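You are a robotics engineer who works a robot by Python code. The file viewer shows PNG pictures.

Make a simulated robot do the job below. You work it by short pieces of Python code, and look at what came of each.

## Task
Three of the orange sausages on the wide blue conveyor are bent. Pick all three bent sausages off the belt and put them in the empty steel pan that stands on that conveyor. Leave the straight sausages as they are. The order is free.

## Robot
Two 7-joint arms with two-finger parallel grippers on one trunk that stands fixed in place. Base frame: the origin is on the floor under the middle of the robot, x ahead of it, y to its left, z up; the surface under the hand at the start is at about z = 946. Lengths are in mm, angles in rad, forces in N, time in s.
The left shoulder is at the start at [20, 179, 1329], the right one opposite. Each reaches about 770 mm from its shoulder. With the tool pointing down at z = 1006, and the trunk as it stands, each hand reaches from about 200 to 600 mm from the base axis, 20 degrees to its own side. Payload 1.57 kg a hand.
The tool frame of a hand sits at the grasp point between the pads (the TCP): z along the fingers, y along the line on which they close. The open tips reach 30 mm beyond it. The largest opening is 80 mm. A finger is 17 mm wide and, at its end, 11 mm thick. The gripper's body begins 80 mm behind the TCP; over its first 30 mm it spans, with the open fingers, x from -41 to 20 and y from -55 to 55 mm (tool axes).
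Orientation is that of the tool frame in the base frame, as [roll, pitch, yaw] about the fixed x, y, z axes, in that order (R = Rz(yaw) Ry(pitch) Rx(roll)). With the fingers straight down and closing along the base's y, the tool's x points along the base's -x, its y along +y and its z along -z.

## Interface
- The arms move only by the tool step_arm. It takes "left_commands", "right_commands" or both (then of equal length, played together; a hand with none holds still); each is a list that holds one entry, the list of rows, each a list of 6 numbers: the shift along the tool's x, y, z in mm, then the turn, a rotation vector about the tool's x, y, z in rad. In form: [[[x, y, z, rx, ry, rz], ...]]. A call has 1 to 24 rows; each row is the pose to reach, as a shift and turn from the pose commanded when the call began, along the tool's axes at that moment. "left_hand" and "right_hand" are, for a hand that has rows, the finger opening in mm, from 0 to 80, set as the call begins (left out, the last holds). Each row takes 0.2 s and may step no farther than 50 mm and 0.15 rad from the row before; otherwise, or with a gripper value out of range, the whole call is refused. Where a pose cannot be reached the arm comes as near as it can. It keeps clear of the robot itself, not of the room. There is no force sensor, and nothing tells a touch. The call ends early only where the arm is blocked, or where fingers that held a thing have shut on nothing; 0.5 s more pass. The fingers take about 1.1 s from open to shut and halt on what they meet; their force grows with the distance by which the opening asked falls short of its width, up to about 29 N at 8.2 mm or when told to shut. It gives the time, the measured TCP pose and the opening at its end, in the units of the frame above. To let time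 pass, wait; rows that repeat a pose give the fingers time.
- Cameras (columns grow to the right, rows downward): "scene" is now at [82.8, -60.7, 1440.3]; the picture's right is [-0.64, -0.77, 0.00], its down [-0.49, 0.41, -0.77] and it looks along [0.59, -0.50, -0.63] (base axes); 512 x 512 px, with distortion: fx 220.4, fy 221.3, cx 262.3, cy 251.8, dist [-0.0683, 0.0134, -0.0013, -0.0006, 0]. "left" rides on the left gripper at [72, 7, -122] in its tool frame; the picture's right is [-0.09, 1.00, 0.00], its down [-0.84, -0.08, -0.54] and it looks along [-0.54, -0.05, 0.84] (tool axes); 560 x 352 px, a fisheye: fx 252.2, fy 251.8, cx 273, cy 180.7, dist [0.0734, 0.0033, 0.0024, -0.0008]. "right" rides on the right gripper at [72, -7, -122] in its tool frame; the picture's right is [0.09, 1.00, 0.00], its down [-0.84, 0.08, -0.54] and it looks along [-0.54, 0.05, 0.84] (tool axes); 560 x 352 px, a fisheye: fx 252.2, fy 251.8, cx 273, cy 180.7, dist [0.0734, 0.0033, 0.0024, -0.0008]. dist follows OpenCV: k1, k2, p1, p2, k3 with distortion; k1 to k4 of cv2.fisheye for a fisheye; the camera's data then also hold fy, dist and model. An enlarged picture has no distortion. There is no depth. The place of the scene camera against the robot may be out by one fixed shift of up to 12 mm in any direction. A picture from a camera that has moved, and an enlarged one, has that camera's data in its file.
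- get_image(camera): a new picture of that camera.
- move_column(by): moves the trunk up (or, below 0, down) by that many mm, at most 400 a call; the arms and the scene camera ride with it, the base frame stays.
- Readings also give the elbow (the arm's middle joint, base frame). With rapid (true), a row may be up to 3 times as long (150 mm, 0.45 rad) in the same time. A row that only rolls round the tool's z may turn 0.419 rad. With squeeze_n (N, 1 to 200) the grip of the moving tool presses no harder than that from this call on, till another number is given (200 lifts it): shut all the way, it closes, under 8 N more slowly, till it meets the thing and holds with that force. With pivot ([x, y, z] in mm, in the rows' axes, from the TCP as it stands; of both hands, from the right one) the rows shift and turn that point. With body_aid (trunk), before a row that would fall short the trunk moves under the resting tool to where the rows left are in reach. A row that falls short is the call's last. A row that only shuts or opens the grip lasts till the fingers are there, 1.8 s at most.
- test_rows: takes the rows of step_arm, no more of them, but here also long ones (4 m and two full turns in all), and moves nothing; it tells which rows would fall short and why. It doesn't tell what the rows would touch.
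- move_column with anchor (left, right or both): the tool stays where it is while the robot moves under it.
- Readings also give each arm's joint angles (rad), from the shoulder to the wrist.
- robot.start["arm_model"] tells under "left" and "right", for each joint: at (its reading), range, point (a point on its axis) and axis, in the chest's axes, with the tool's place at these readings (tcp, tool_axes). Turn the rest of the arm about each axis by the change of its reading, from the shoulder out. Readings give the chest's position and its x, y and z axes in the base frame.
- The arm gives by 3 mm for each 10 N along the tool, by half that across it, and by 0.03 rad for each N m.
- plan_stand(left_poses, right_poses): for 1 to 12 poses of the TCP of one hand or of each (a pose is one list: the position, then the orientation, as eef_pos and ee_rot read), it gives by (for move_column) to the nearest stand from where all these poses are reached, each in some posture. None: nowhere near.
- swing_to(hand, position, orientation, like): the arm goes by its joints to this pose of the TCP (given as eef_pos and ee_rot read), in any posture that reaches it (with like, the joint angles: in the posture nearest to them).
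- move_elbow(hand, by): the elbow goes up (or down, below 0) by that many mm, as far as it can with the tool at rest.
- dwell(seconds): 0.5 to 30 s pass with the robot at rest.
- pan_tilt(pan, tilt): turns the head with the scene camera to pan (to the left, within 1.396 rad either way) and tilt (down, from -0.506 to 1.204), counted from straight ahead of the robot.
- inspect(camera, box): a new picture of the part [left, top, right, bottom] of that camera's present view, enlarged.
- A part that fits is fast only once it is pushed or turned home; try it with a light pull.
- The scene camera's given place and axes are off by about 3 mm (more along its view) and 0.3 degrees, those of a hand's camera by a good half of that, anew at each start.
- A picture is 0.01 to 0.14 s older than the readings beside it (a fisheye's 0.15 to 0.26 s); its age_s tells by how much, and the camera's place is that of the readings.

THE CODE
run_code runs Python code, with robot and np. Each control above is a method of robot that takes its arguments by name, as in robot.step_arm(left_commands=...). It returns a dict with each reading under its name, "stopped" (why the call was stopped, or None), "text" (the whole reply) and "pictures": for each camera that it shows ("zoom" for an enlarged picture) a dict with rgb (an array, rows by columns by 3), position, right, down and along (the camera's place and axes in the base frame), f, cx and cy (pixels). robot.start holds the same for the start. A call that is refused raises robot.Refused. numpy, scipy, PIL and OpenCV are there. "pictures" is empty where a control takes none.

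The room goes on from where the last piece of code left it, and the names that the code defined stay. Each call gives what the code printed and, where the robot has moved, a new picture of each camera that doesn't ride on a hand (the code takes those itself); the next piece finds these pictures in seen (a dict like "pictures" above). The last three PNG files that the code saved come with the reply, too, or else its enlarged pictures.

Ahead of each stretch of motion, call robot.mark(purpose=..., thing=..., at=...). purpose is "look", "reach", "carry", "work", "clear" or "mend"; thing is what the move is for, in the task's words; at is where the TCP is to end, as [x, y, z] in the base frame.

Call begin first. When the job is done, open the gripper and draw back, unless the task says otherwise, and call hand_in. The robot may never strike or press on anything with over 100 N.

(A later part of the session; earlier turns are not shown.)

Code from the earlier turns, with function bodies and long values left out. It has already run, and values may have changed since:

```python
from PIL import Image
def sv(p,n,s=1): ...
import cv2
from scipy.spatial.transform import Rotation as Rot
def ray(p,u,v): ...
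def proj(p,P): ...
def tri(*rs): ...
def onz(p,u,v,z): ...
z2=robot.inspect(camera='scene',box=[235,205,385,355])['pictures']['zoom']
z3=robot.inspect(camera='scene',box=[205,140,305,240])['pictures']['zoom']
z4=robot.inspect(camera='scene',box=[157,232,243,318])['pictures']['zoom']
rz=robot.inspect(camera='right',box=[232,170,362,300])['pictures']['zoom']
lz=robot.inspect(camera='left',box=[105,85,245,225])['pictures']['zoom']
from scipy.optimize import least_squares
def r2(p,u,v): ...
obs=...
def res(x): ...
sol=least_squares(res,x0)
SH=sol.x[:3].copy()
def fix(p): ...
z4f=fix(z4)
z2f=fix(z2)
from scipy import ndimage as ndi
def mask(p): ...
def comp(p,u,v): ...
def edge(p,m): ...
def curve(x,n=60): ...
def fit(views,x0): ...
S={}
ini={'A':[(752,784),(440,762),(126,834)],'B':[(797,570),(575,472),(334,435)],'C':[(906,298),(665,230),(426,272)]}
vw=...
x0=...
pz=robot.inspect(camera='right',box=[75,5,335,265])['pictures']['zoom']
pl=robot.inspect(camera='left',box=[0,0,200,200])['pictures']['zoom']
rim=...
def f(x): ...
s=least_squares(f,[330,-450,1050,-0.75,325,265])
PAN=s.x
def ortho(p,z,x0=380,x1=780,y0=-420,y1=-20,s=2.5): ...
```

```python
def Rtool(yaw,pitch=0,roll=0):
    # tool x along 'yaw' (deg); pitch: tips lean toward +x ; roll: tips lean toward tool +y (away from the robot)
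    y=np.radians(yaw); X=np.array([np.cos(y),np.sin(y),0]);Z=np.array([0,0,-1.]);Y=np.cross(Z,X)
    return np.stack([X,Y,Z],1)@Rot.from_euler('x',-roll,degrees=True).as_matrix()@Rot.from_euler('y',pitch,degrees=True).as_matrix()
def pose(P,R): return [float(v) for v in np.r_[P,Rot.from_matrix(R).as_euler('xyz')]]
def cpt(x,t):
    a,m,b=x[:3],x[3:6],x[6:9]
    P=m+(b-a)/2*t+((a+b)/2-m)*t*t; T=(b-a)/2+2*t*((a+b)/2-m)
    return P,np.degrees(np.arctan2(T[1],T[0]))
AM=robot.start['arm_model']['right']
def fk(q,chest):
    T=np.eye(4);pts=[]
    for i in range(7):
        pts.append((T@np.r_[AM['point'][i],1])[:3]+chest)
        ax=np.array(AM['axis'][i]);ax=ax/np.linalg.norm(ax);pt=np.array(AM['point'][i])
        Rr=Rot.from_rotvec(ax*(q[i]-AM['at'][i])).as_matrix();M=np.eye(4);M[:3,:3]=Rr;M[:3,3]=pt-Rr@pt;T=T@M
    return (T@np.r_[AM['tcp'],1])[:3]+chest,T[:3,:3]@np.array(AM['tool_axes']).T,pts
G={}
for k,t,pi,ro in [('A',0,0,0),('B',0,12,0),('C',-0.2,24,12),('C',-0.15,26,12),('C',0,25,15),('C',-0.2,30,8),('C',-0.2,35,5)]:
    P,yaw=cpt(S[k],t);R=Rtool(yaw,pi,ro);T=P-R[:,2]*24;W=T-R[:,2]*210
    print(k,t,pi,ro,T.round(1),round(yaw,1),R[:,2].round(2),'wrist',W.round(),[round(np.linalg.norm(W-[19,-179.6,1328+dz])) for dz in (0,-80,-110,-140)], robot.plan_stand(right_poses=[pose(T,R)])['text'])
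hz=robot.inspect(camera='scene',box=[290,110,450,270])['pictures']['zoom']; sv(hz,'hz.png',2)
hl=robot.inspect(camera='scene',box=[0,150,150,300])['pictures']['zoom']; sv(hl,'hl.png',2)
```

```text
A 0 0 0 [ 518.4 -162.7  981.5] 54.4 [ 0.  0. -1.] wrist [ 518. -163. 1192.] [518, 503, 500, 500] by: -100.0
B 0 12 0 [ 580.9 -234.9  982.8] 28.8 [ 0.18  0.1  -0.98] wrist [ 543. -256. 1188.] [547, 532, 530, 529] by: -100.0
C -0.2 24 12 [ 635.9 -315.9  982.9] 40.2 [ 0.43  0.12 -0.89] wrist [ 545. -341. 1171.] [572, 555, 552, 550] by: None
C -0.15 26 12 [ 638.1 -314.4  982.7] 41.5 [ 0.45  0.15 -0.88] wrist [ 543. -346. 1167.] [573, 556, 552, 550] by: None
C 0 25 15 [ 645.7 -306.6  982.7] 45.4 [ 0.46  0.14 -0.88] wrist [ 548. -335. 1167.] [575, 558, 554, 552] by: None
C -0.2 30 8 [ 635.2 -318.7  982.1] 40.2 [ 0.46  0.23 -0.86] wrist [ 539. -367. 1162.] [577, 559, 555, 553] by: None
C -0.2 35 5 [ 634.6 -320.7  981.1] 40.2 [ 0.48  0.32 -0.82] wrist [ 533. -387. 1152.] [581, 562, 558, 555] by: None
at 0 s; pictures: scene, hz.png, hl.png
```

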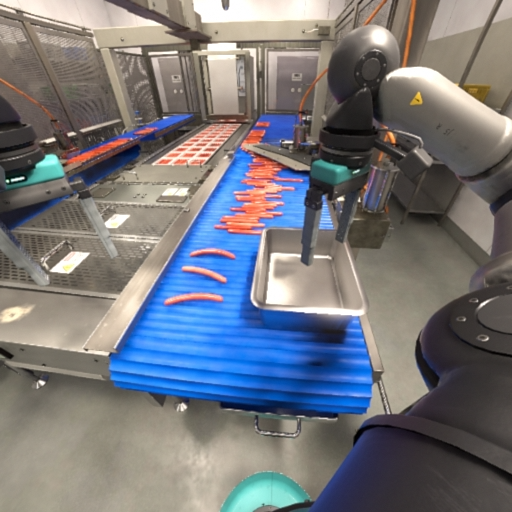

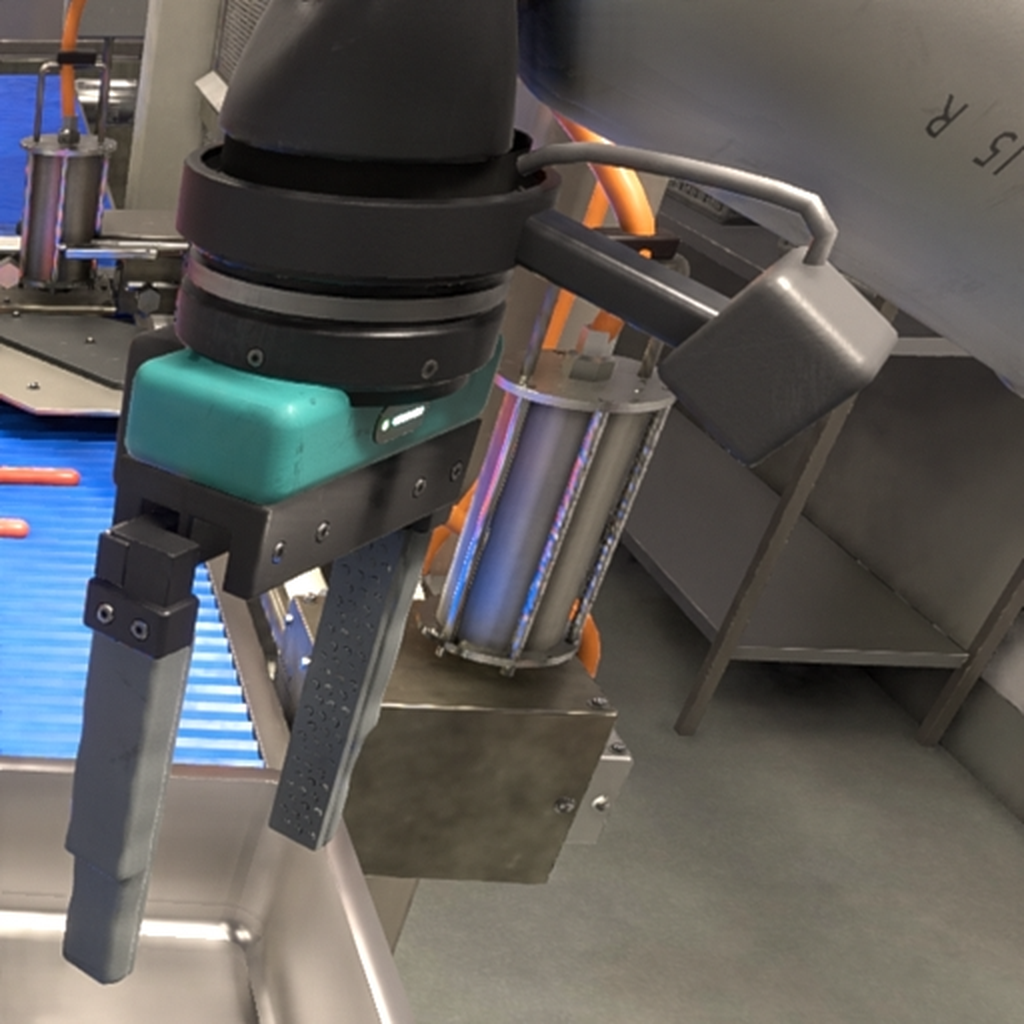

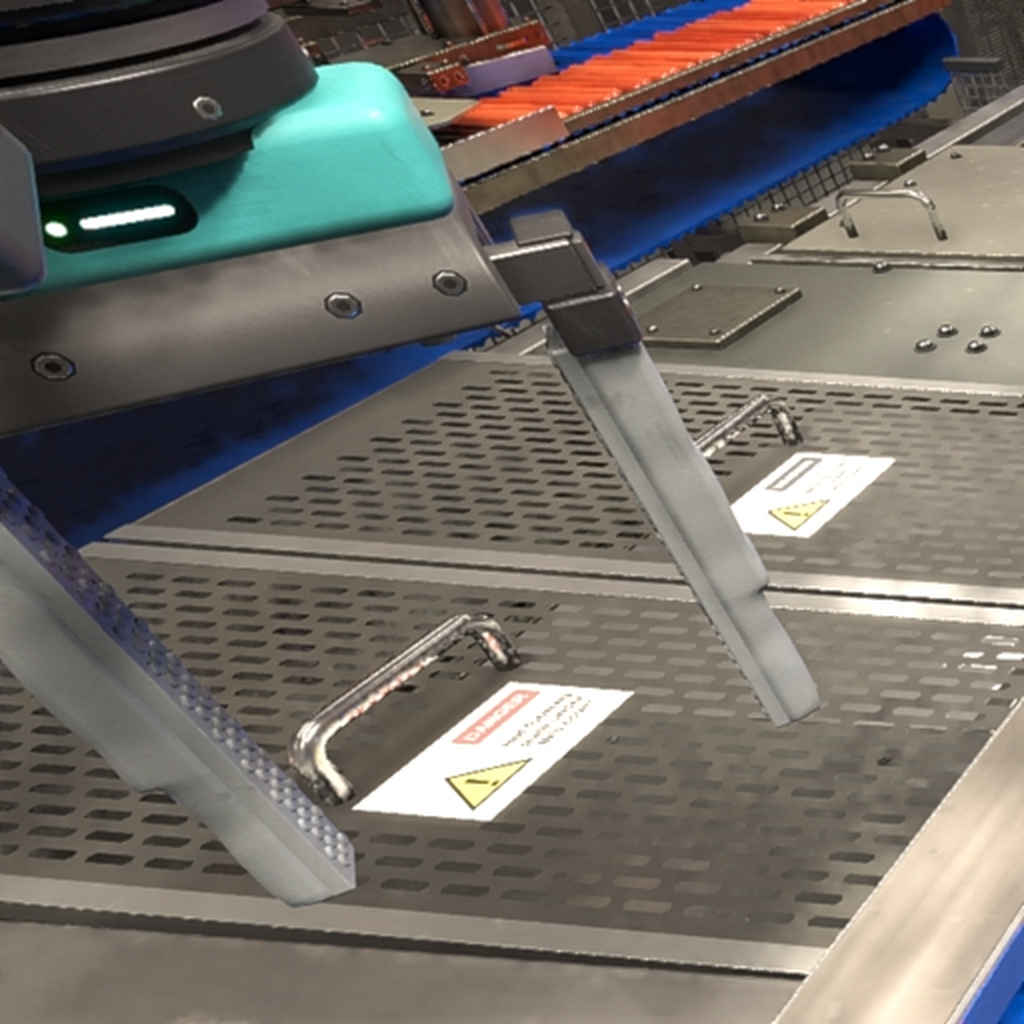

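```python
q=np.array(AM['at']);
for e in (0.035,0.2,0.3,0.4,0.5,0.6,0.8):
    q[3]=e;_,_,pts=fk(q,np.zeros(3));print(e,np.linalg.norm(pts[5]-pts[1]).round(1))
for k,t,pi,ro,dy in [('C',-0.2,26,14,0),('C',-0.2,28,16,0),('C',-0.2,30,18,0),('C',-0.2,30,22,0),('C',-0.3,30,12,0),('C',-0.3,30,15,0),('C',-0.3,35,12,-3),('C',-0.25,35,12,-5),('C',-0.4,35,10,0),('C',-0.4,40,5,-5),('C',-0.25,35,15,-5),('C',0,30,22,0),('C',0,30,28,0)]:
    P,yaw=cpt(S[k],t);R=Rtool(yaw+dy,pi,ro);T=P-R[:,2]*24;W=T-R[:,2]*210
    print(k,t,pi,ro,dy,T.round(1),round(yaw,1),R[:,2].round(2),'wrist',W.round(),[round(np.linalg.norm(W-[19,-179.6,1328+dz])) for dz in (0,-80,-110,-140)], robot.plan_stand(right_poses=[pose(T,R)])['text'])
```

```text
0.035 561.0
0.2 562.9
0.3 562.3
0.4 560.2
0.5 556.7
0.6 551.8
0.8 538.0
C -0.2 26 14 0 [ 634.8 -315.9  982.4] 40.2 [ 0.48  0.12 -0.87] wrist [ 535. -340. 1166.] [564, 547, 543, 541] by: None
C -0.2 28 16 0 [ 633.9 -315.9  981.9] 40.2 [ 0.52  0.12 -0.85] wrist [ 526. -340. 1160.] [557, 539, 535, 532] by: -200.0
C -0.2 30 18 0 [ 632.9 -316.   981.3] 40.2 [ 0.55  0.12 -0.82] wrist [ 516. -341. 1154.] [551, 531, 527, 524] by: -200.0
C -0.2 30 22 0 [ 632.1 -314.9  980.8] 40.2 [ 0.59  0.07 -0.8 ] wrist [ 508. -331. 1149.] [542, 521, 516, 513] by: -200.0
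C -0.3 30 12 0 [ 628.5 -321.6  981.4] 37.6 [ 0.51  0.16 -0.85] wrist [ 522. -356. 1159.] [559, 540, 536, 534] by: -200.0
C -0.3 30 15 0 [ 627.8 -320.7  981.2] 37.6 [ 0.53  0.13 -0.84] wrist [ 516. -348. 1157.] [552, 532, 528, 525] by: -100.0
C -0.3 35 12 -3 [ 627.  -322.1  980.3] 37.6 [ 0.57  0.19 -0.8 ] wrist [ 508. -361. 1149.] [551, 531, 526, 523] by: -200.0
C -0.25 35 12 -5 [ 629.8 -319.7  980.5] 38.9 [ 0.57  0.18 -0.8 ] wrist [ 510. -357. 1149.] [552, 531, 527, 523] by: -200.0
C -0.4 35 10 0 [ 621.6 -327.1  979.9] 35.1 [ 0.55  0.21 -0.81] wrist [ 506. -372. 1149.] [553, 533, 528, 525] by: -200.0
C -0.4 40 5 -5 [ 620.6 -328.3  978.9] 35.1 [ 0.59  0.26 -0.76] wrist [ 497. -384. 1139.] [553, 531, 526, 522] by: -200.0
C -0.25 35 15 -5 [ 629.2 -318.9  980.3] 38.9 [ 0.59  0.14 -0.79] wrist [ 504. -349. 1146.] [545, 524, 519, 516] by: -200.0
C 0 30 22 0 [ 642.8 -306.5  981. ] 45.4 [ 0.58  0.13 -0.8 ] wrist [ 521. -333. 1150.] [554, 534, 529, 526] by: -200.0
C 0 30 28 0 [ 641.4 -305.1  980.1] 45.4 [ 0.64  0.07 -0.76] wrist [ 507. -320. 1141.] [541, 519, 513, 510] by: -200.0
at 0 s; pictures: scene
```

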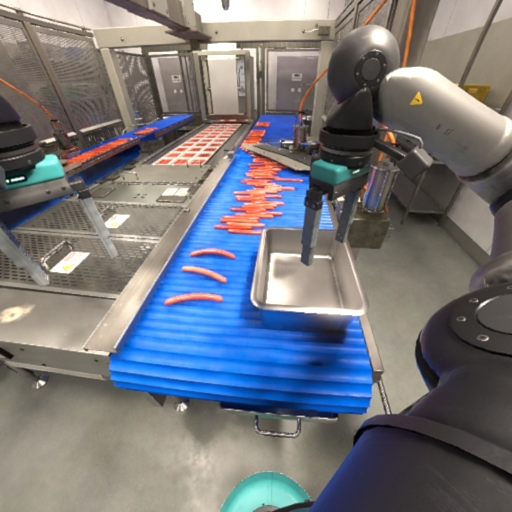

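```python
def meas(d): return np.array(d['right_eef_pos'],float),Rot.from_euler('xyz',d['right_ee_rot']).as_matrix()
CMD=list(meas(robot.start))
def rows_of(poses,base=None):
    P0,R0=base or CMD
    return [[float(v) for v in np.r_[R0.T@(np.array(P)-P0),Rot.from_matrix(R0.T@R).as_rotvec()]] for P,R in poses]
up=np.array([0,0,1.])
def grasp(k,t,pi,ro,dy=0,d=24):
    P,yaw=cpt(S[k],t);R=Rtool(yaw+dy,pi,ro);return P-R[:,2]*d,R
pa=np.array([np.cos(PAN[3]),np.sin(PAN[3]),0]);pc=np.array([PAN[0],PAN[1],0])
Rp=Rtool(45)
gA=grasp('A',0,0,0);gB=grasp('B',0,12,0)
for args in [(-0.2,24,12),(-0.2,26,14),(-0.2,28,16),(-0.25,28,12)]:
    gC=grasp('C',*args)
    seq=[(gA[0]+up*50,gA[1]),gA,(gA[0]+up*130,gA[1]),(pc-60*pa+up*1115,Rp),(pc-60*pa+up*988,Rp),(pc-60*pa+up*1115,Rp),(gB[0]+up*130,gB[1]),gB,(gB[0]+up*130,gB[1]),(pc+up*1115,Rp),(pc+up*988,Rp),(pc+up*1115,Rp),(gC[0]+up*60-gC[1][:,2]*70,gC[1]),gC]
    print(args,robot.test_rows(right_commands=[rows_of([(P+up*110,R) for P,R in seq])])['text'])
```

```text
(-0.2, 24, 12) every row is in reach
(-0.2, 26, 14) every row is in reach
(-0.2, 28, 16) every row is in reach
(-0.25, 28, 12) every row is in reach
at 0 s; pictures: scene
```

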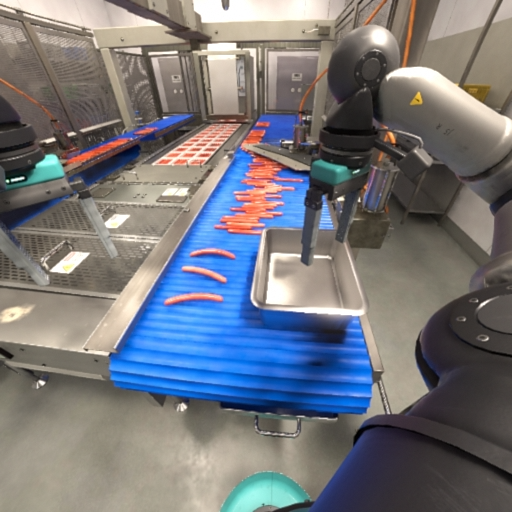

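```python
from scipy.spatial.transform import Slerp
def rounded(pts,rad):
    pts=[np.array(p,float) for p in pts];out=[pts[0]]
    rad=[rad]*(len(pts)-2) if np.isscalar(rad) else rad
    for i in range(1,len(pts)-1):
        a,b,c=pts[i-1:i+2];la,lc=np.linalg.norm(a-b),np.linalg.norm(c-b)
        ra=min(rad[i-1],la*(1 if i==1 else .5));rc=min(rad[i-1],lc*(1 if i==len(pts)-2 else .5))
        p0=b+(a-b)/la*ra;p2=b+(c-b)/lc*rc
        for t in np.linspace(0,1,25): out.append((1-t)**2*p0+2*t*(1-t)*b+t*t*p2)
    out.append(pts[-1]);return np.array(out)
def path(pts,R1,n,rad=50,rot=(0,1),acc=0.25):
    C=rounded([CMD[0]]+list(pts),rad);s=np.r_[0,np.cumsum(np.linalg.norm(np.diff(C,axis=0),axis=1))]
    tt=np.linspace(0,1,1001);v=np.clip(np.minimum(tt,1-tt)/acc,0.15,1);u=np.cumsum(v);u=(u-u[0])/(u[-1]-u[0])
    U=np.interp(np.arange(1,n+1)/n,tt,u);sl=Slerp([0,1],Rot.from_matrix([CMD[1],R1]))
    return [(np.array([np.interp(x*s[-1],s,C[:,j]) for j in range(3)]),sl(float(np.clip((x-rot[0])/(rot[1]-rot[0]),0,1))).as_matrix()) for x in U]
def chk(ps):
    prev=CMD;ml=mr=0
    for P,R in ps:
        ml=max(ml,np.linalg.norm(P-prev[0]));mr=max(mr,Rot.from_matrix(prev[1].T@R).magnitude());prev=(P,R)
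    return round(ml,1),round(mr,3)
def go(ps,**kw):
    global CMD,last
    last=robot.step_arm(right_commands=[rows_of(ps)],**kw)
    CMD=[np.array(ps[-1][0]),np.array(ps[-1][1])]
    P,R=meas(last)
    print('stopped',last['stopped'],'t',last['t'],'pos',P,'err',(P-CMD[0]).round(1),Rot.from_matrix(R@CMD[1].T).as_rotvec().round(3),'grip',last['right_grip_width'],'q',last['right_joint angles'],'elbow',last['right_elbow'],'chest',last.get('chest position'))
    return last
pre=gA[0]+up*45
robot.mark(purpose='reach',thing='nearest bent sausage',at=[float(v) for v in gA[0]])
d=robot.move_column(by=-110);print(d['text'])
CMD=list(meas(d))
ps=path([np.r_[pre[:2],1125],pre],gA[1],19,rad=95,acc=0.2)
print(chk(ps),robot.test_rows(right_commands=[rows_of(ps)])['text'])
go(ps,right_hand=40)
h=robot.get_image(camera='right')['pictures']['right'];sv(h,'h.png',2)
hz=robot.inspect(camera='right',box=[160,10,400,250])['pictures']['zoom'];sv(hz,'hz.png',2)
```

```text
t: 1.9
left_eef_pos: [434.7, 5.5, 1149.7]
left_ee_rot: [-3.141, 0.0, -3.14]
left_grip_width: 79.9
left_joint angles: [1.885, 0.274, -1.553, 1.361, -1.293, 1.731, -2.028]
left_elbow: [292.6, 231.0, 1310.2]
right_eef_pos: [244.6, -318.6, 1130.3]
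right_ee_rot: [-3.141, 0.004, -3.141]
right_grip_width: 79.8
right_joint angles: [0.791, 1.531, -0.274, 2.262, -1.244, 1.979, -2.361]
right_elbow: [51.5, -470.4, 1224.7]
trunk travel left (down, up): [-273.0, 297.0]
chest position: [0.0, 0.5, 1219.0]
chest axes: [[1.0, 0.0, 0.0002], [0.0, 1.0, -0.0001], [-0.0002, 0.0001, 1.0]]
head pan, tilt: [-0.695, 0.686]
(np.float64(24.8), 0.143) every row is in reach
stopped None t 6.0 pos [ 517.4 -161.7 1025.1] err [-1.   1.  -1.4] [-0.003  0.006 -0.004] grip 40.1 q [1.581, 0.52, -1.532, 1.161, -1.578, 1.621, -0.307] elbow [287.4, -301.2, 1223.0] chest [0.3, 0.4, 1219.0]
at 6 s; pictures: scene, h.png, hz.png
```

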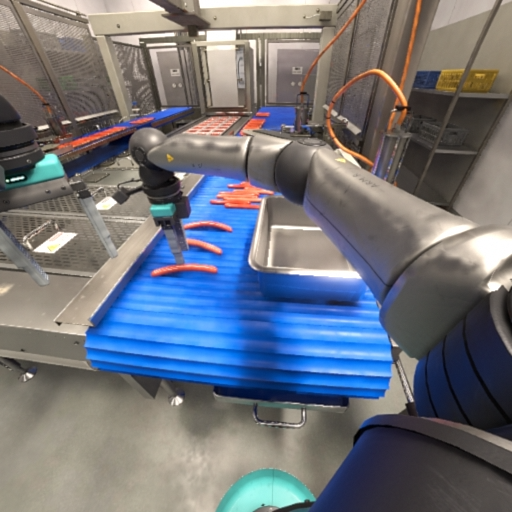

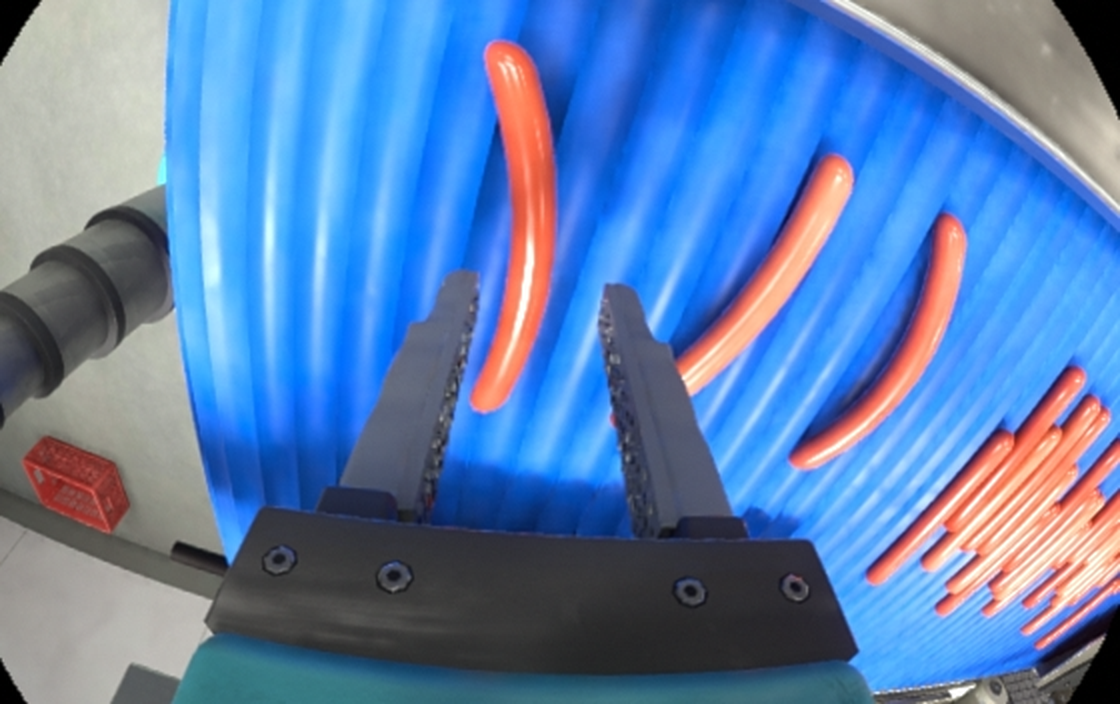

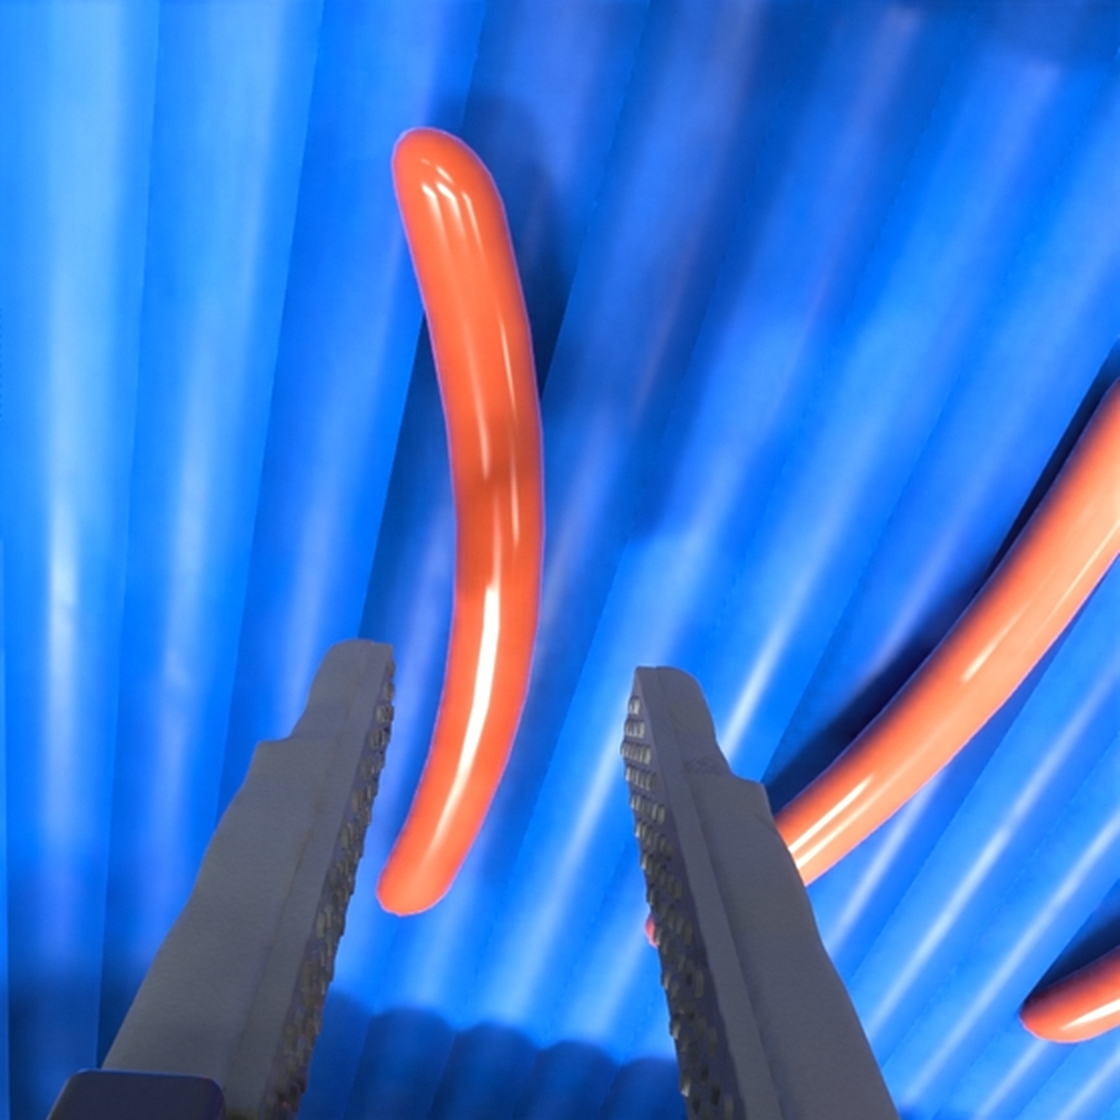

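```python
hz2=robot.inspect(camera='right',box=[320,60,500,240])['pictures']['zoom'];sv(hz2,'hz2.png',2)
for k,p in (('A',hz),('B',hz2),('C',hz2)):
    u,v=proj(p,S[k][3:6])[0]
    x,e=fit(vw[k]+[(p,u,v)],S[k]);print(k,x.round(1),round(e,2));S[k+'2']=x
# rib: intersect planes
def plane(p,a,b):
    o,d1=r2(p,*a);_,d2=r2(p,*b);n=np.cross(d1,d2);return o,n/np.linalg.norm(n)
o,n=plane(hz,(424,318),(361,635))
for p,a in ((z4f,(185,857)),(z4f,(400,871)),(lz,(948,482)),(lz,(860,432))):
    oo,d=r2(p,*a);print((oo+d*((o-oo)@n)/(d@n)).round(1))
P,R=meas(last)
for sy in (-1,1): print(proj(hz,[P+R@[8.5,sy*20,30],P+R@[-8.5,sy*20,30]]).round(1)*2)
```

```text
A [ 461.9 -212.2  961.8  514.6 -158.7  966.   544.7  -93.4  960.5    7.5] 1.41
B [ 516.6 -258.5  958.8  582.8 -233.4  959.4  636.8 -188.2  959.9    7.6] 1.61
C [ 591.8 -342.5  952.7  657.1 -305.   959.5  677.9 -231.9  966.2    7.4] 2.06
[ 535.6 -102.3  951.9]
[ 498.  -138.7  954. ]
[ 536.2 -101.9  955.2]
[ 517.5 -120.6  961.6]
[[399.2 633.8]
 [397.  724.4]]
[[637.  654.2]
 [622.2 742.8]]
at 6 s; pictures: hz2.png
```

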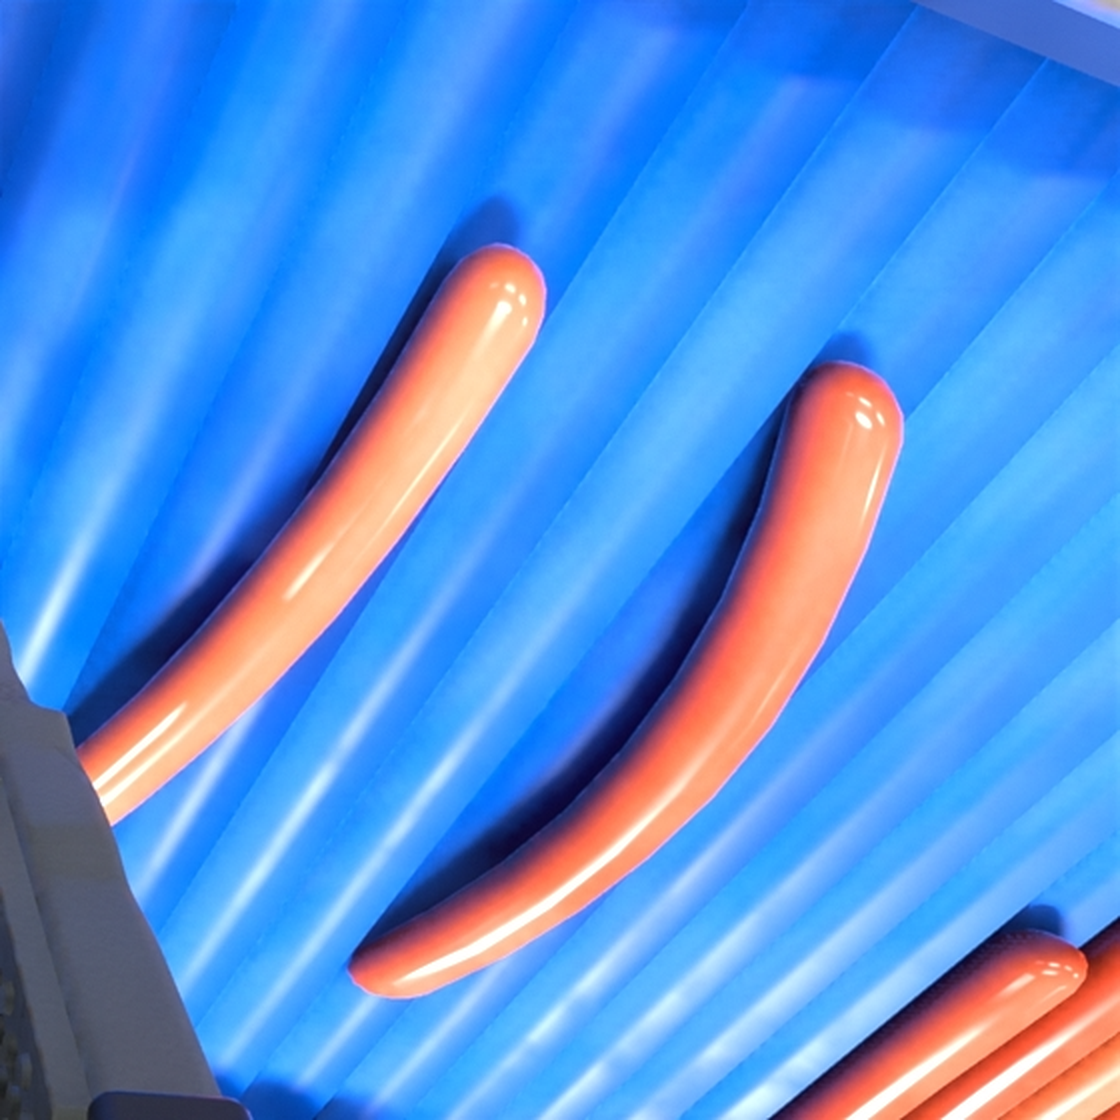

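```python
s2=robot.inspect(camera='scene',box=[145,200,240,295])['pictures']['zoom'];s2f=fix(s2)
l2=robot.get_image(camera='left')['pictures']['left']
c=proj(l2,S['A'][3:6])[0];print(c)
lz2=robot.inspect(camera='left',box=[int(c[0]-80),int(c[1]-60),int(c[0]+80),int(c[1]+100)])['pictures']['zoom']
def ov(p,name,extra=(),keys='ABC'):
    im=cv2.resize(np.asarray(p['rgb']).astype(np.uint8),None,fx=2,fy=2,interpolation=cv2.INTER_CUBIC)
    for k in keys:
        for u,v in proj(p,curve(S[k],11)): cv2.circle(im,(int(round(2*u+.5)),int(round(2*v+.5))),2,(0,0,0),-1)
    for X in extra:
        u,v=proj(p,X)[0];cv2.circle(im,(int(round(2*u+.5)),int(round(2*v+.5))),2,(0,255,0),-1)
    Image.fromarray(im).save(name)
tips=[P+R@[sx*8.5,sy*20,30] for sx in (-1,1) for sy in (-1,1)]
ov(s2f,'a.png',tips);ov(lz2,'b.png',tips);ov(h,'c.png',tips)
```

```text
[165.42069971 161.36778539]
at 6 s; pictures: a.png, b.png, c.png
```

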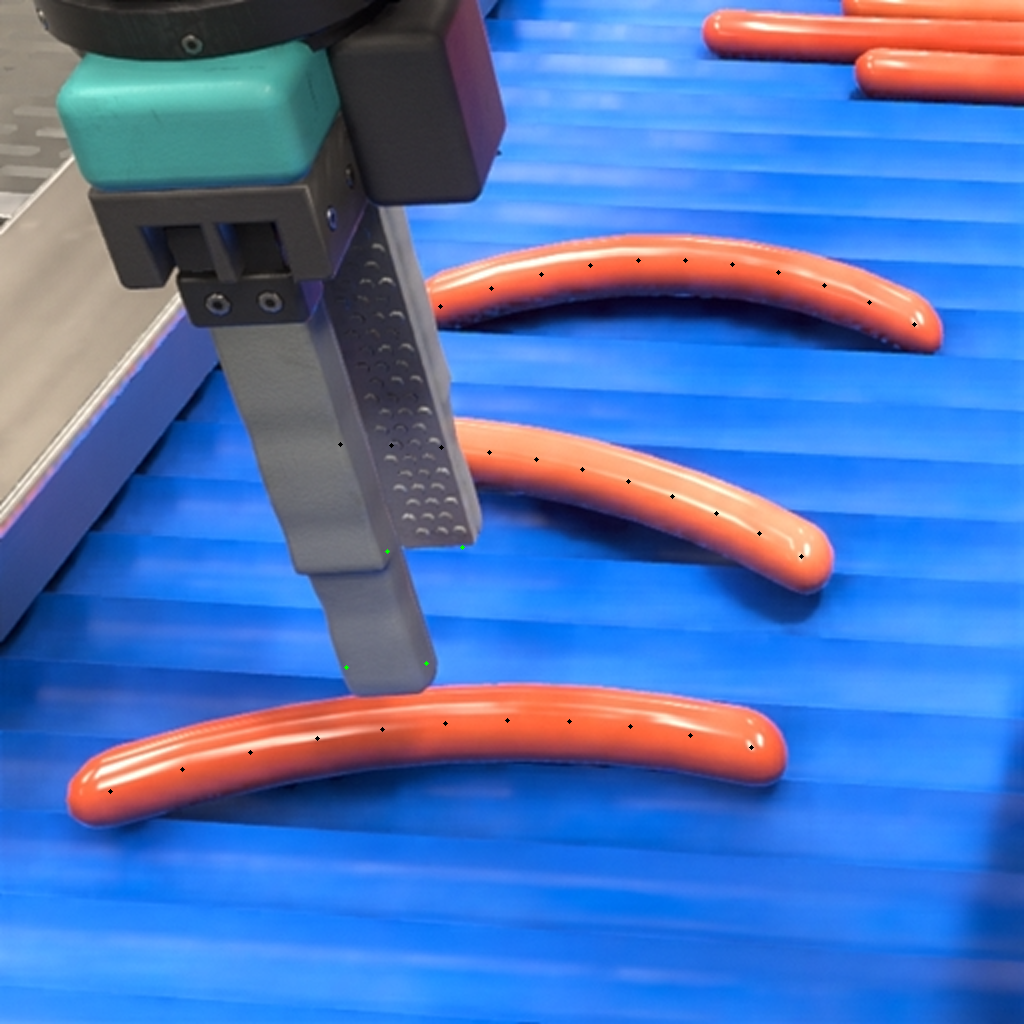

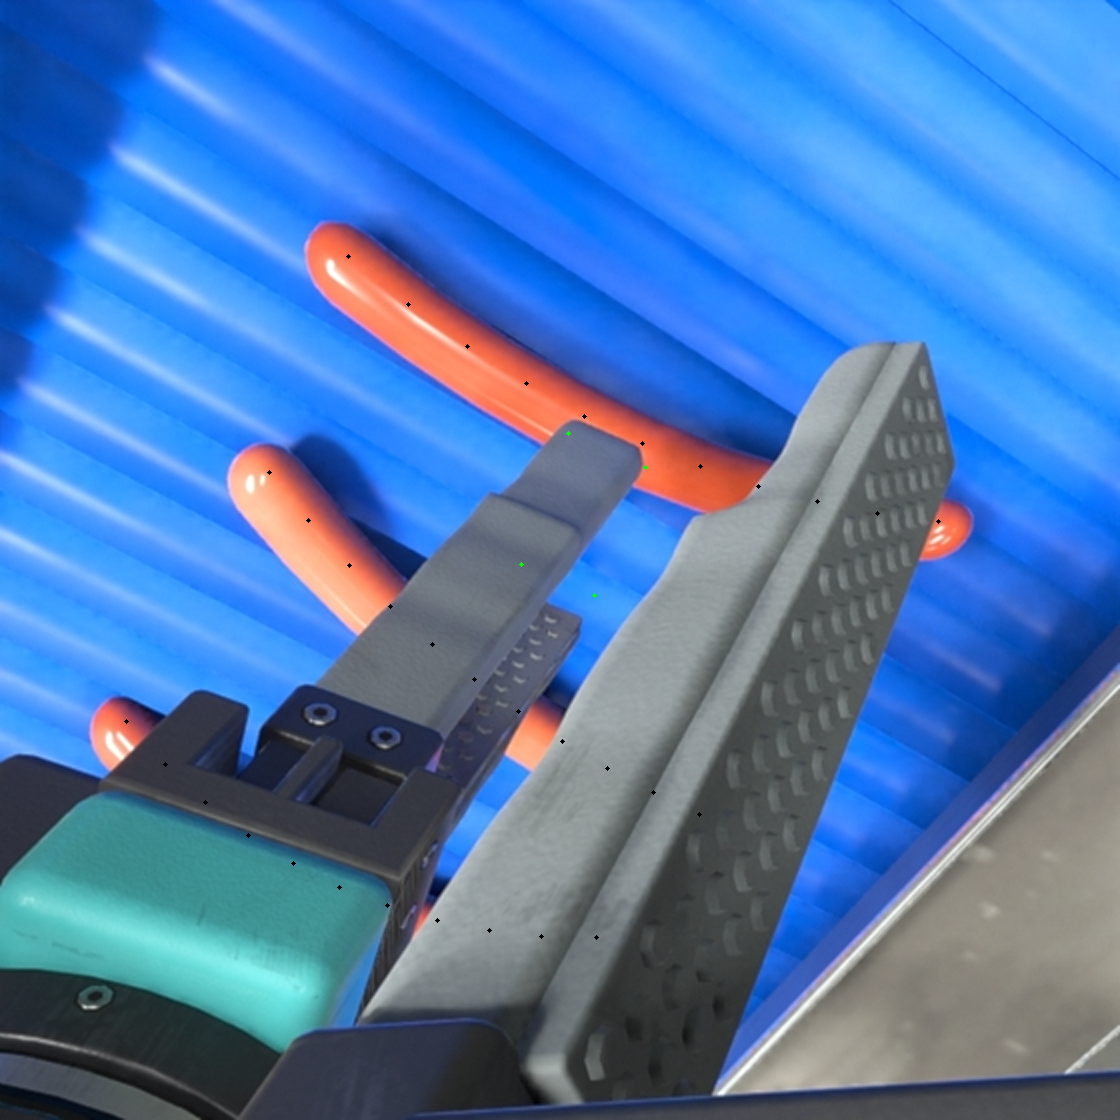

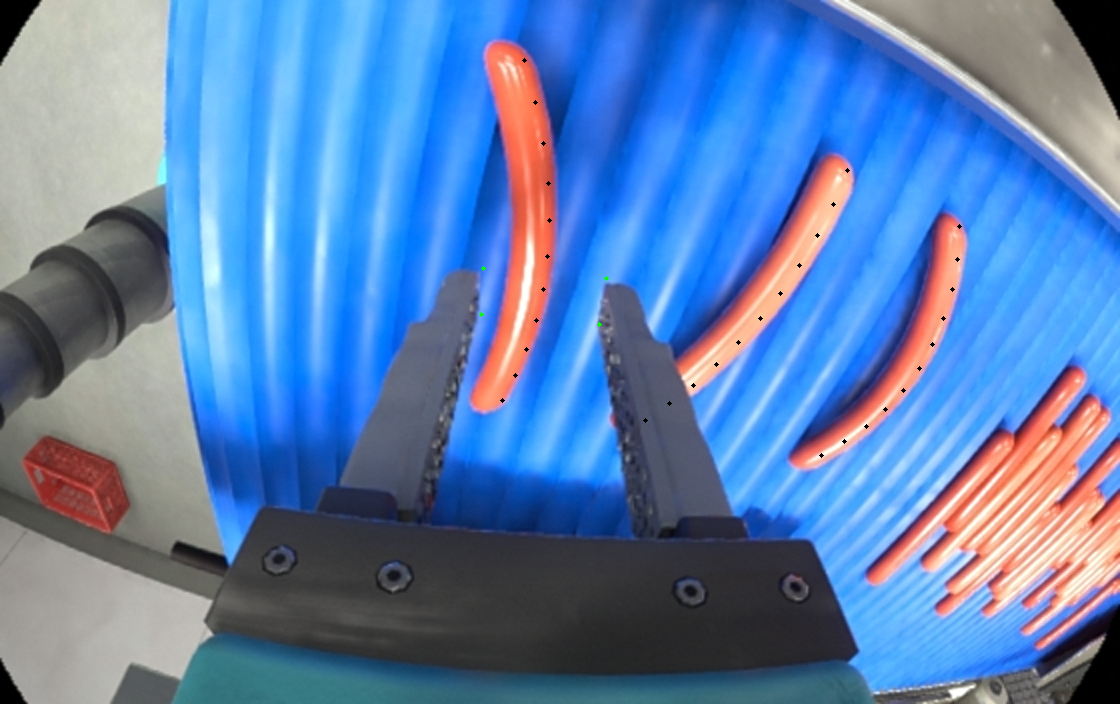

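```python
# views: name -> (pictures, camera index)
VW=[([z4],0),([rz],1),([lz],2),([s2],0),([hz,hz2],1),([lz2],2)]
def cam_rays(p,uv): 
    B=np.stack([p['right'],p['down'],p['along']],1)
    return np.array([B.T@ray(p,*q)[1] for q in uv])
OB=[]
for i,(ps_,ci) in enumerate(VW):
    for k in 'ABC':
        p=ps_[0] if (len(ps_)==1 or k=='A') else ps_[1]
        pp=fix(p) if ci==0 else p
        lab,n=ndi.label(mask(p));uv=proj(pp,curve(S[k],21)).round().astype(int)
        ids=[lab[v,u] for u,v in uv if 0<=u<lab.shape[1] and 0<=v<lab.shape[0] and lab[v,u]>0]
        if not ids: continue
        e=edge(p,lab==np.bincount(ids).argmax())[::2]
        OB.append((i,k,cam_rays(p,e)))
h2=lambda a:[((u+.5)/2-.5,(v+.5)/2-.5) for u,v in a]
RIB=[(0,0,cam_rays(z4,h2([(185,857),(400,871)]))),(2,0,cam_rays(lz,h2([(948,482)]))),(3,0,cam_rays(s2,h2([(172,820),(400,831)]))),(4,0,cam_rays(hz,h2([(424,318),(361,635),(484,5)]))),
     (0,8,cam_rays(z4,h2([(470,301),(880,323)]))),(1,8,cam_rays(rz,h2([(185,538),(450,742)]))),(2,8,cam_rays(lz,h2([(235,712),(440,820)]))),(3,8,cam_rays(s2,h2([(500,332),(880,349)]))),(4,8,cam_rays(hz2,h2([(917,10),(795,385)])))]
TIP=[(3,np.array([-8.5,20,30]),cam_rays(s2,h2([(474,544)]))[0]),(4,np.array([8.5,-20,30]),cam_rays(hz,h2([(392,645)]))[0]),(4,np.array([8.5,20,30]),cam_rays(hz,h2([(638,667)]))[0]),(5,np.array([8.5,20,30]),cam_rays(lz2,h2([(580,618)]))[0])]
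Pm,Rm=meas(last)
def unpack(x):
    sa=x[:30].reshape(3,10);pe=x[30:66].reshape(6,6);mo=x[66:84].reshape(3,6);rb=x[84:88]
    cams=[]
    for i,(ps_,ci) in enumerate(VW):
        p=ps_[0];B=np.stack([p['right'],p['down'],p['along']],1);E=Rot.from_rotvec(pe[i,3:]/1000).as_matrix()
        cams.append((p['position']+pe[i,:3]+B@mo[ci,:3],E@B@Rot.from_rotvec(mo[ci,3:]/1000).as_matrix()))
    E=Rot.from_rotvec(pe[4,3:]/1000).as_matrix();o=hz['position']
    return sa,pe,mo,rb,cams,(o+pe[4,:3]+E@(Pm-o),E@Rm)
def F(x):
    sa,pe,mo,rb,cams,(Pt,Rt)=unpack(x);out=[]
    Cs={k:curve(sa[j],150) for j,k in enumerate('ABC')}
    for i,k,D in OB:
        o,B=cams[i];V=Cs[k]-o;D=D@B.T;D/=np.linalg.norm(D,axis=1)[:,None];d2=(V*V).sum(1)[None]-(D@V.T)**2
        out.append((np.sqrt(np.maximum(d2.min(1),1e-9))-sa['ABC'.index(k),9])/1.0)
    a=np.array([np.cos(rb[1]/1000),np.sin(rb[1]/1000)])
    for i,n,D in RIB:
        o,B=cams[i];D=D@B.T;X=o+D*((rb[0]-o[2])/D[:,2])[:,None];out.append((X[:,:2]@a-rb[2]-n*rb[3])/0.6)
    for i,t,d in TIP:
        o,B=cams[i];out.append(np.cross(Pt+Rt@t-o,B@d)/0.5)
    for s_ in sa: out.append([np.linalg.norm(s_[:3]-s_[3:6])-np.linalg.norm(s_[6:9]-s_[3:6])])
    for i in range(6): out.append(pe[i]/([.7]*3+[1]*3 if VW[i][1]==0 else [1.5]*3+[3]*3))
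    out.append(mo[0]/([8]*3+[4]*3));out.append((mo[1:]/([1.5]*3+[2.5]*3)).ravel())
    return np.concatenate(out)
B0=np.stack([z4['right'],z4['down'],z4['along']],1)
x0=np.r_[S['A'],S['B'],S['C'],np.zeros(36),B0.T@SH,np.zeros(15),951,-770,456,25]
bs=least_squares(F,x0,loss='soft_l1',f_scale=2,max_nfev=40)
sa,pe,mo,rb,cams,(Pt,Rt)=unpack(bs.x)
np.set_printoptions(suppress=True,linewidth=150)
print(np.sqrt(np.mean(bs.fun**2)));print(sa.round(1));print(pe.round(1));print(mo.round(1));print(rb.round(1));print(Pt.round(1),Pm,CMD[0])
```

```text
1.3085741643265774
[[ 461.8 -210.1  962.3  514.9 -160.2  962.7  544.1  -93.3  961.6    7.7]
 [ 514.5 -255.2  961.7  581.5 -230.1  962.4  638.2 -186.7  960.3    7.8]
 [ 590.8 -339.   956.3  653.8 -301.7  962.7  690.7 -238.5  956.7    7.6]]
[[-0.   0.1 -0.2  0.1  0.1 -0.1]
 [ 0.9  1.  -0.3  3.9 -0.5 -2.6]
 [ 0.7 -0.5 -0.6  0.8  0.2 -2.1]
 [ 0.1 -0.1  0.2  0.1 -0.2 -0.1]
 [-1.  -1.2  2.2 -0.6  1.6 15.3]
 [-1.1  0.6 -0.9 -1.1  1.9  0.7]]
[[-11.8  -4.1   4.4  -1.1  -0.3   4.3]
 [  0.2  -1.1  -1.7   0.1   3.   -1.2]
 [  0.   -1.2   1.1   1.5  -0.7   0.6]]
[ 952.8 -773.4  454.4   24.7]
[ 517.2 -163.5 1027.4] [ 517.4 -161.7 1025.1] [ 518.42878151 -162.74957957 1026.50606939]
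at 6 s; pictures: none, as the robot has not moved
```

```python
S0={k:S[k].copy() for k in 'ABC'}
for j,k in enumerate('ABC'): S[k]=sa[j].copy()
T=np.array([516.0,-159.8,983.5])
robot.mark(purpose='reach',thing='nearest bent sausage',at=T.tolist())
go(path([T],gA[1],4))
go([tuple(CMD)],right_hand=0,squeeze_n=10)
h=robot.get_image(camera='right')['pictures']['right'];sv(h,'h.png',2)
s3=robot.inspect(camera='scene',box=[145,200,240,295])['pictures']['zoom'];sv(s3,'s.png',2)
```

```text
stopped None t 7.2 pos [ 516.6 -160.2  982.9] err [ 0.6 -0.4 -0.6] [-0.003  0.005  0.   ] grip 40.1 q [1.508, 0.52, -1.553, 1.169, -1.613, 1.541, -0.298] elbow [284.5, -302.2, 1202.6] chest [0.1, 0.4, 1219.0]
stopped None t 9.5 pos [ 516.8 -160.3  982.7] err [ 0.8 -0.5 -0.8] [-0.004  0.003  0.   ] grip 18.6 q [1.508, 0.52, -1.553, 1.171, -1.614, 1.541, -0.298] elbow [284.5, -302.2, 1202.6] chest [0.2, 0.4, 1219.0]
at 10 s; pictures: scene, h.png, s.png
```

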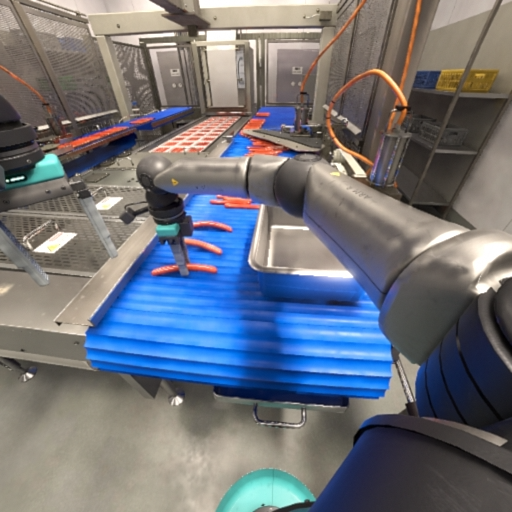

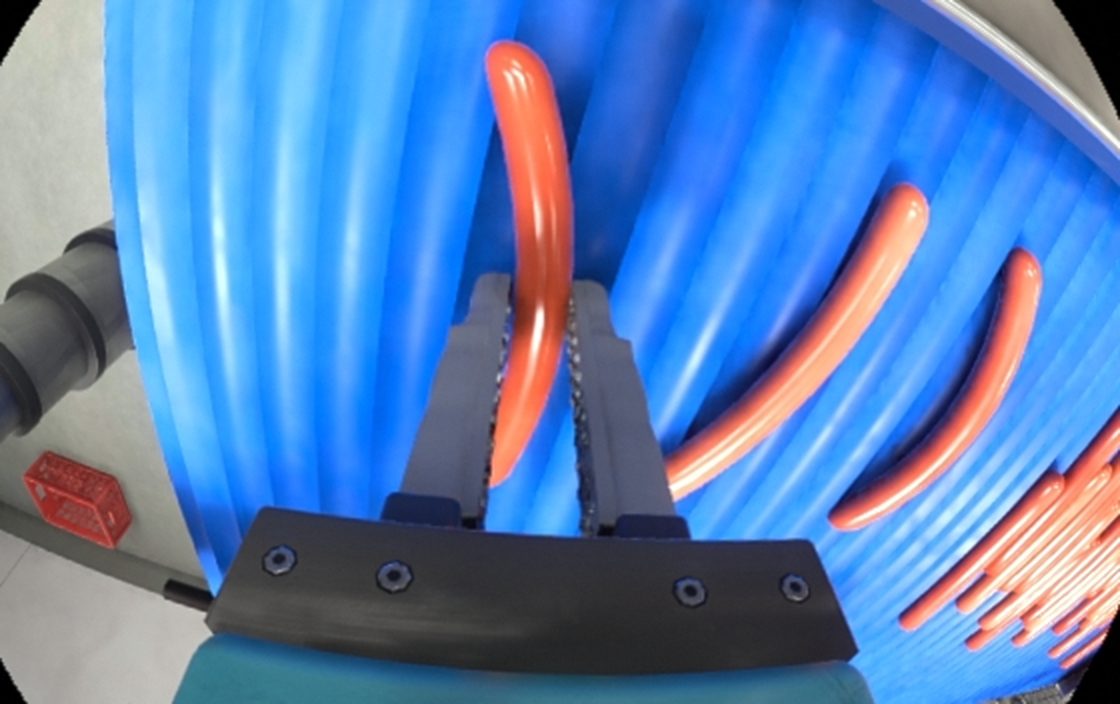

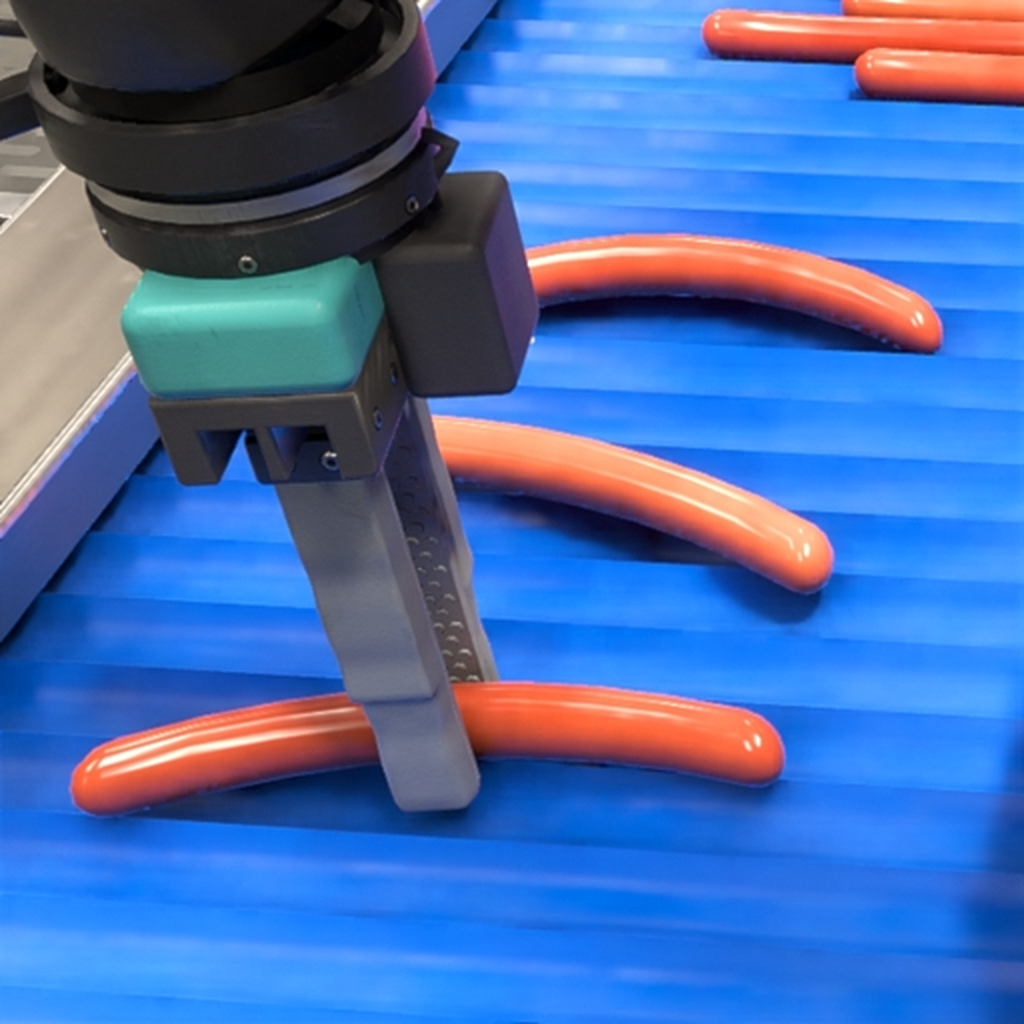

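```python
pc=np.array([352.,-425.,0])
PL=pc-60*pa+up*990
robot.mark(purpose='carry',thing='nearest bent sausage into the steel pan',at=PL.tolist())
ps=path([np.r_[CMD[0][:2],1125],np.r_[PL[:2],1125],PL],Rp,20,rad=[90,70],acc=0.25)
print(chk(ps));t=robot.test_rows(right_commands=[rows_of(ps)])['text'];print(t)
assert 'every row' in t
go(ps)
h=robot.get_image(camera='right')['pictures']['right'];sv(h,'h.png',2)
s3=robot.inspect(camera='scene',box=[240,180,370,310])['pictures']['zoom'];sv(s3,'s.png',2)
```

```text
(np.float64(34.4), 0.011)
every row is in reach
stopped None t 13.9 pos [ 311.6 -382.3  989.8] err [ 1.7 -0.  -0.2] [-0.003  0.004 -0.003] grip 18.6 q [1.494, 1.545, -1.562, 1.979, -1.602, 1.513, -0.346] elbow [57.6, -472.0, 1217.6] chest [0.2, 0.2, 1219.9]
at 14 s; pictures: scene, h.png, s.png
```

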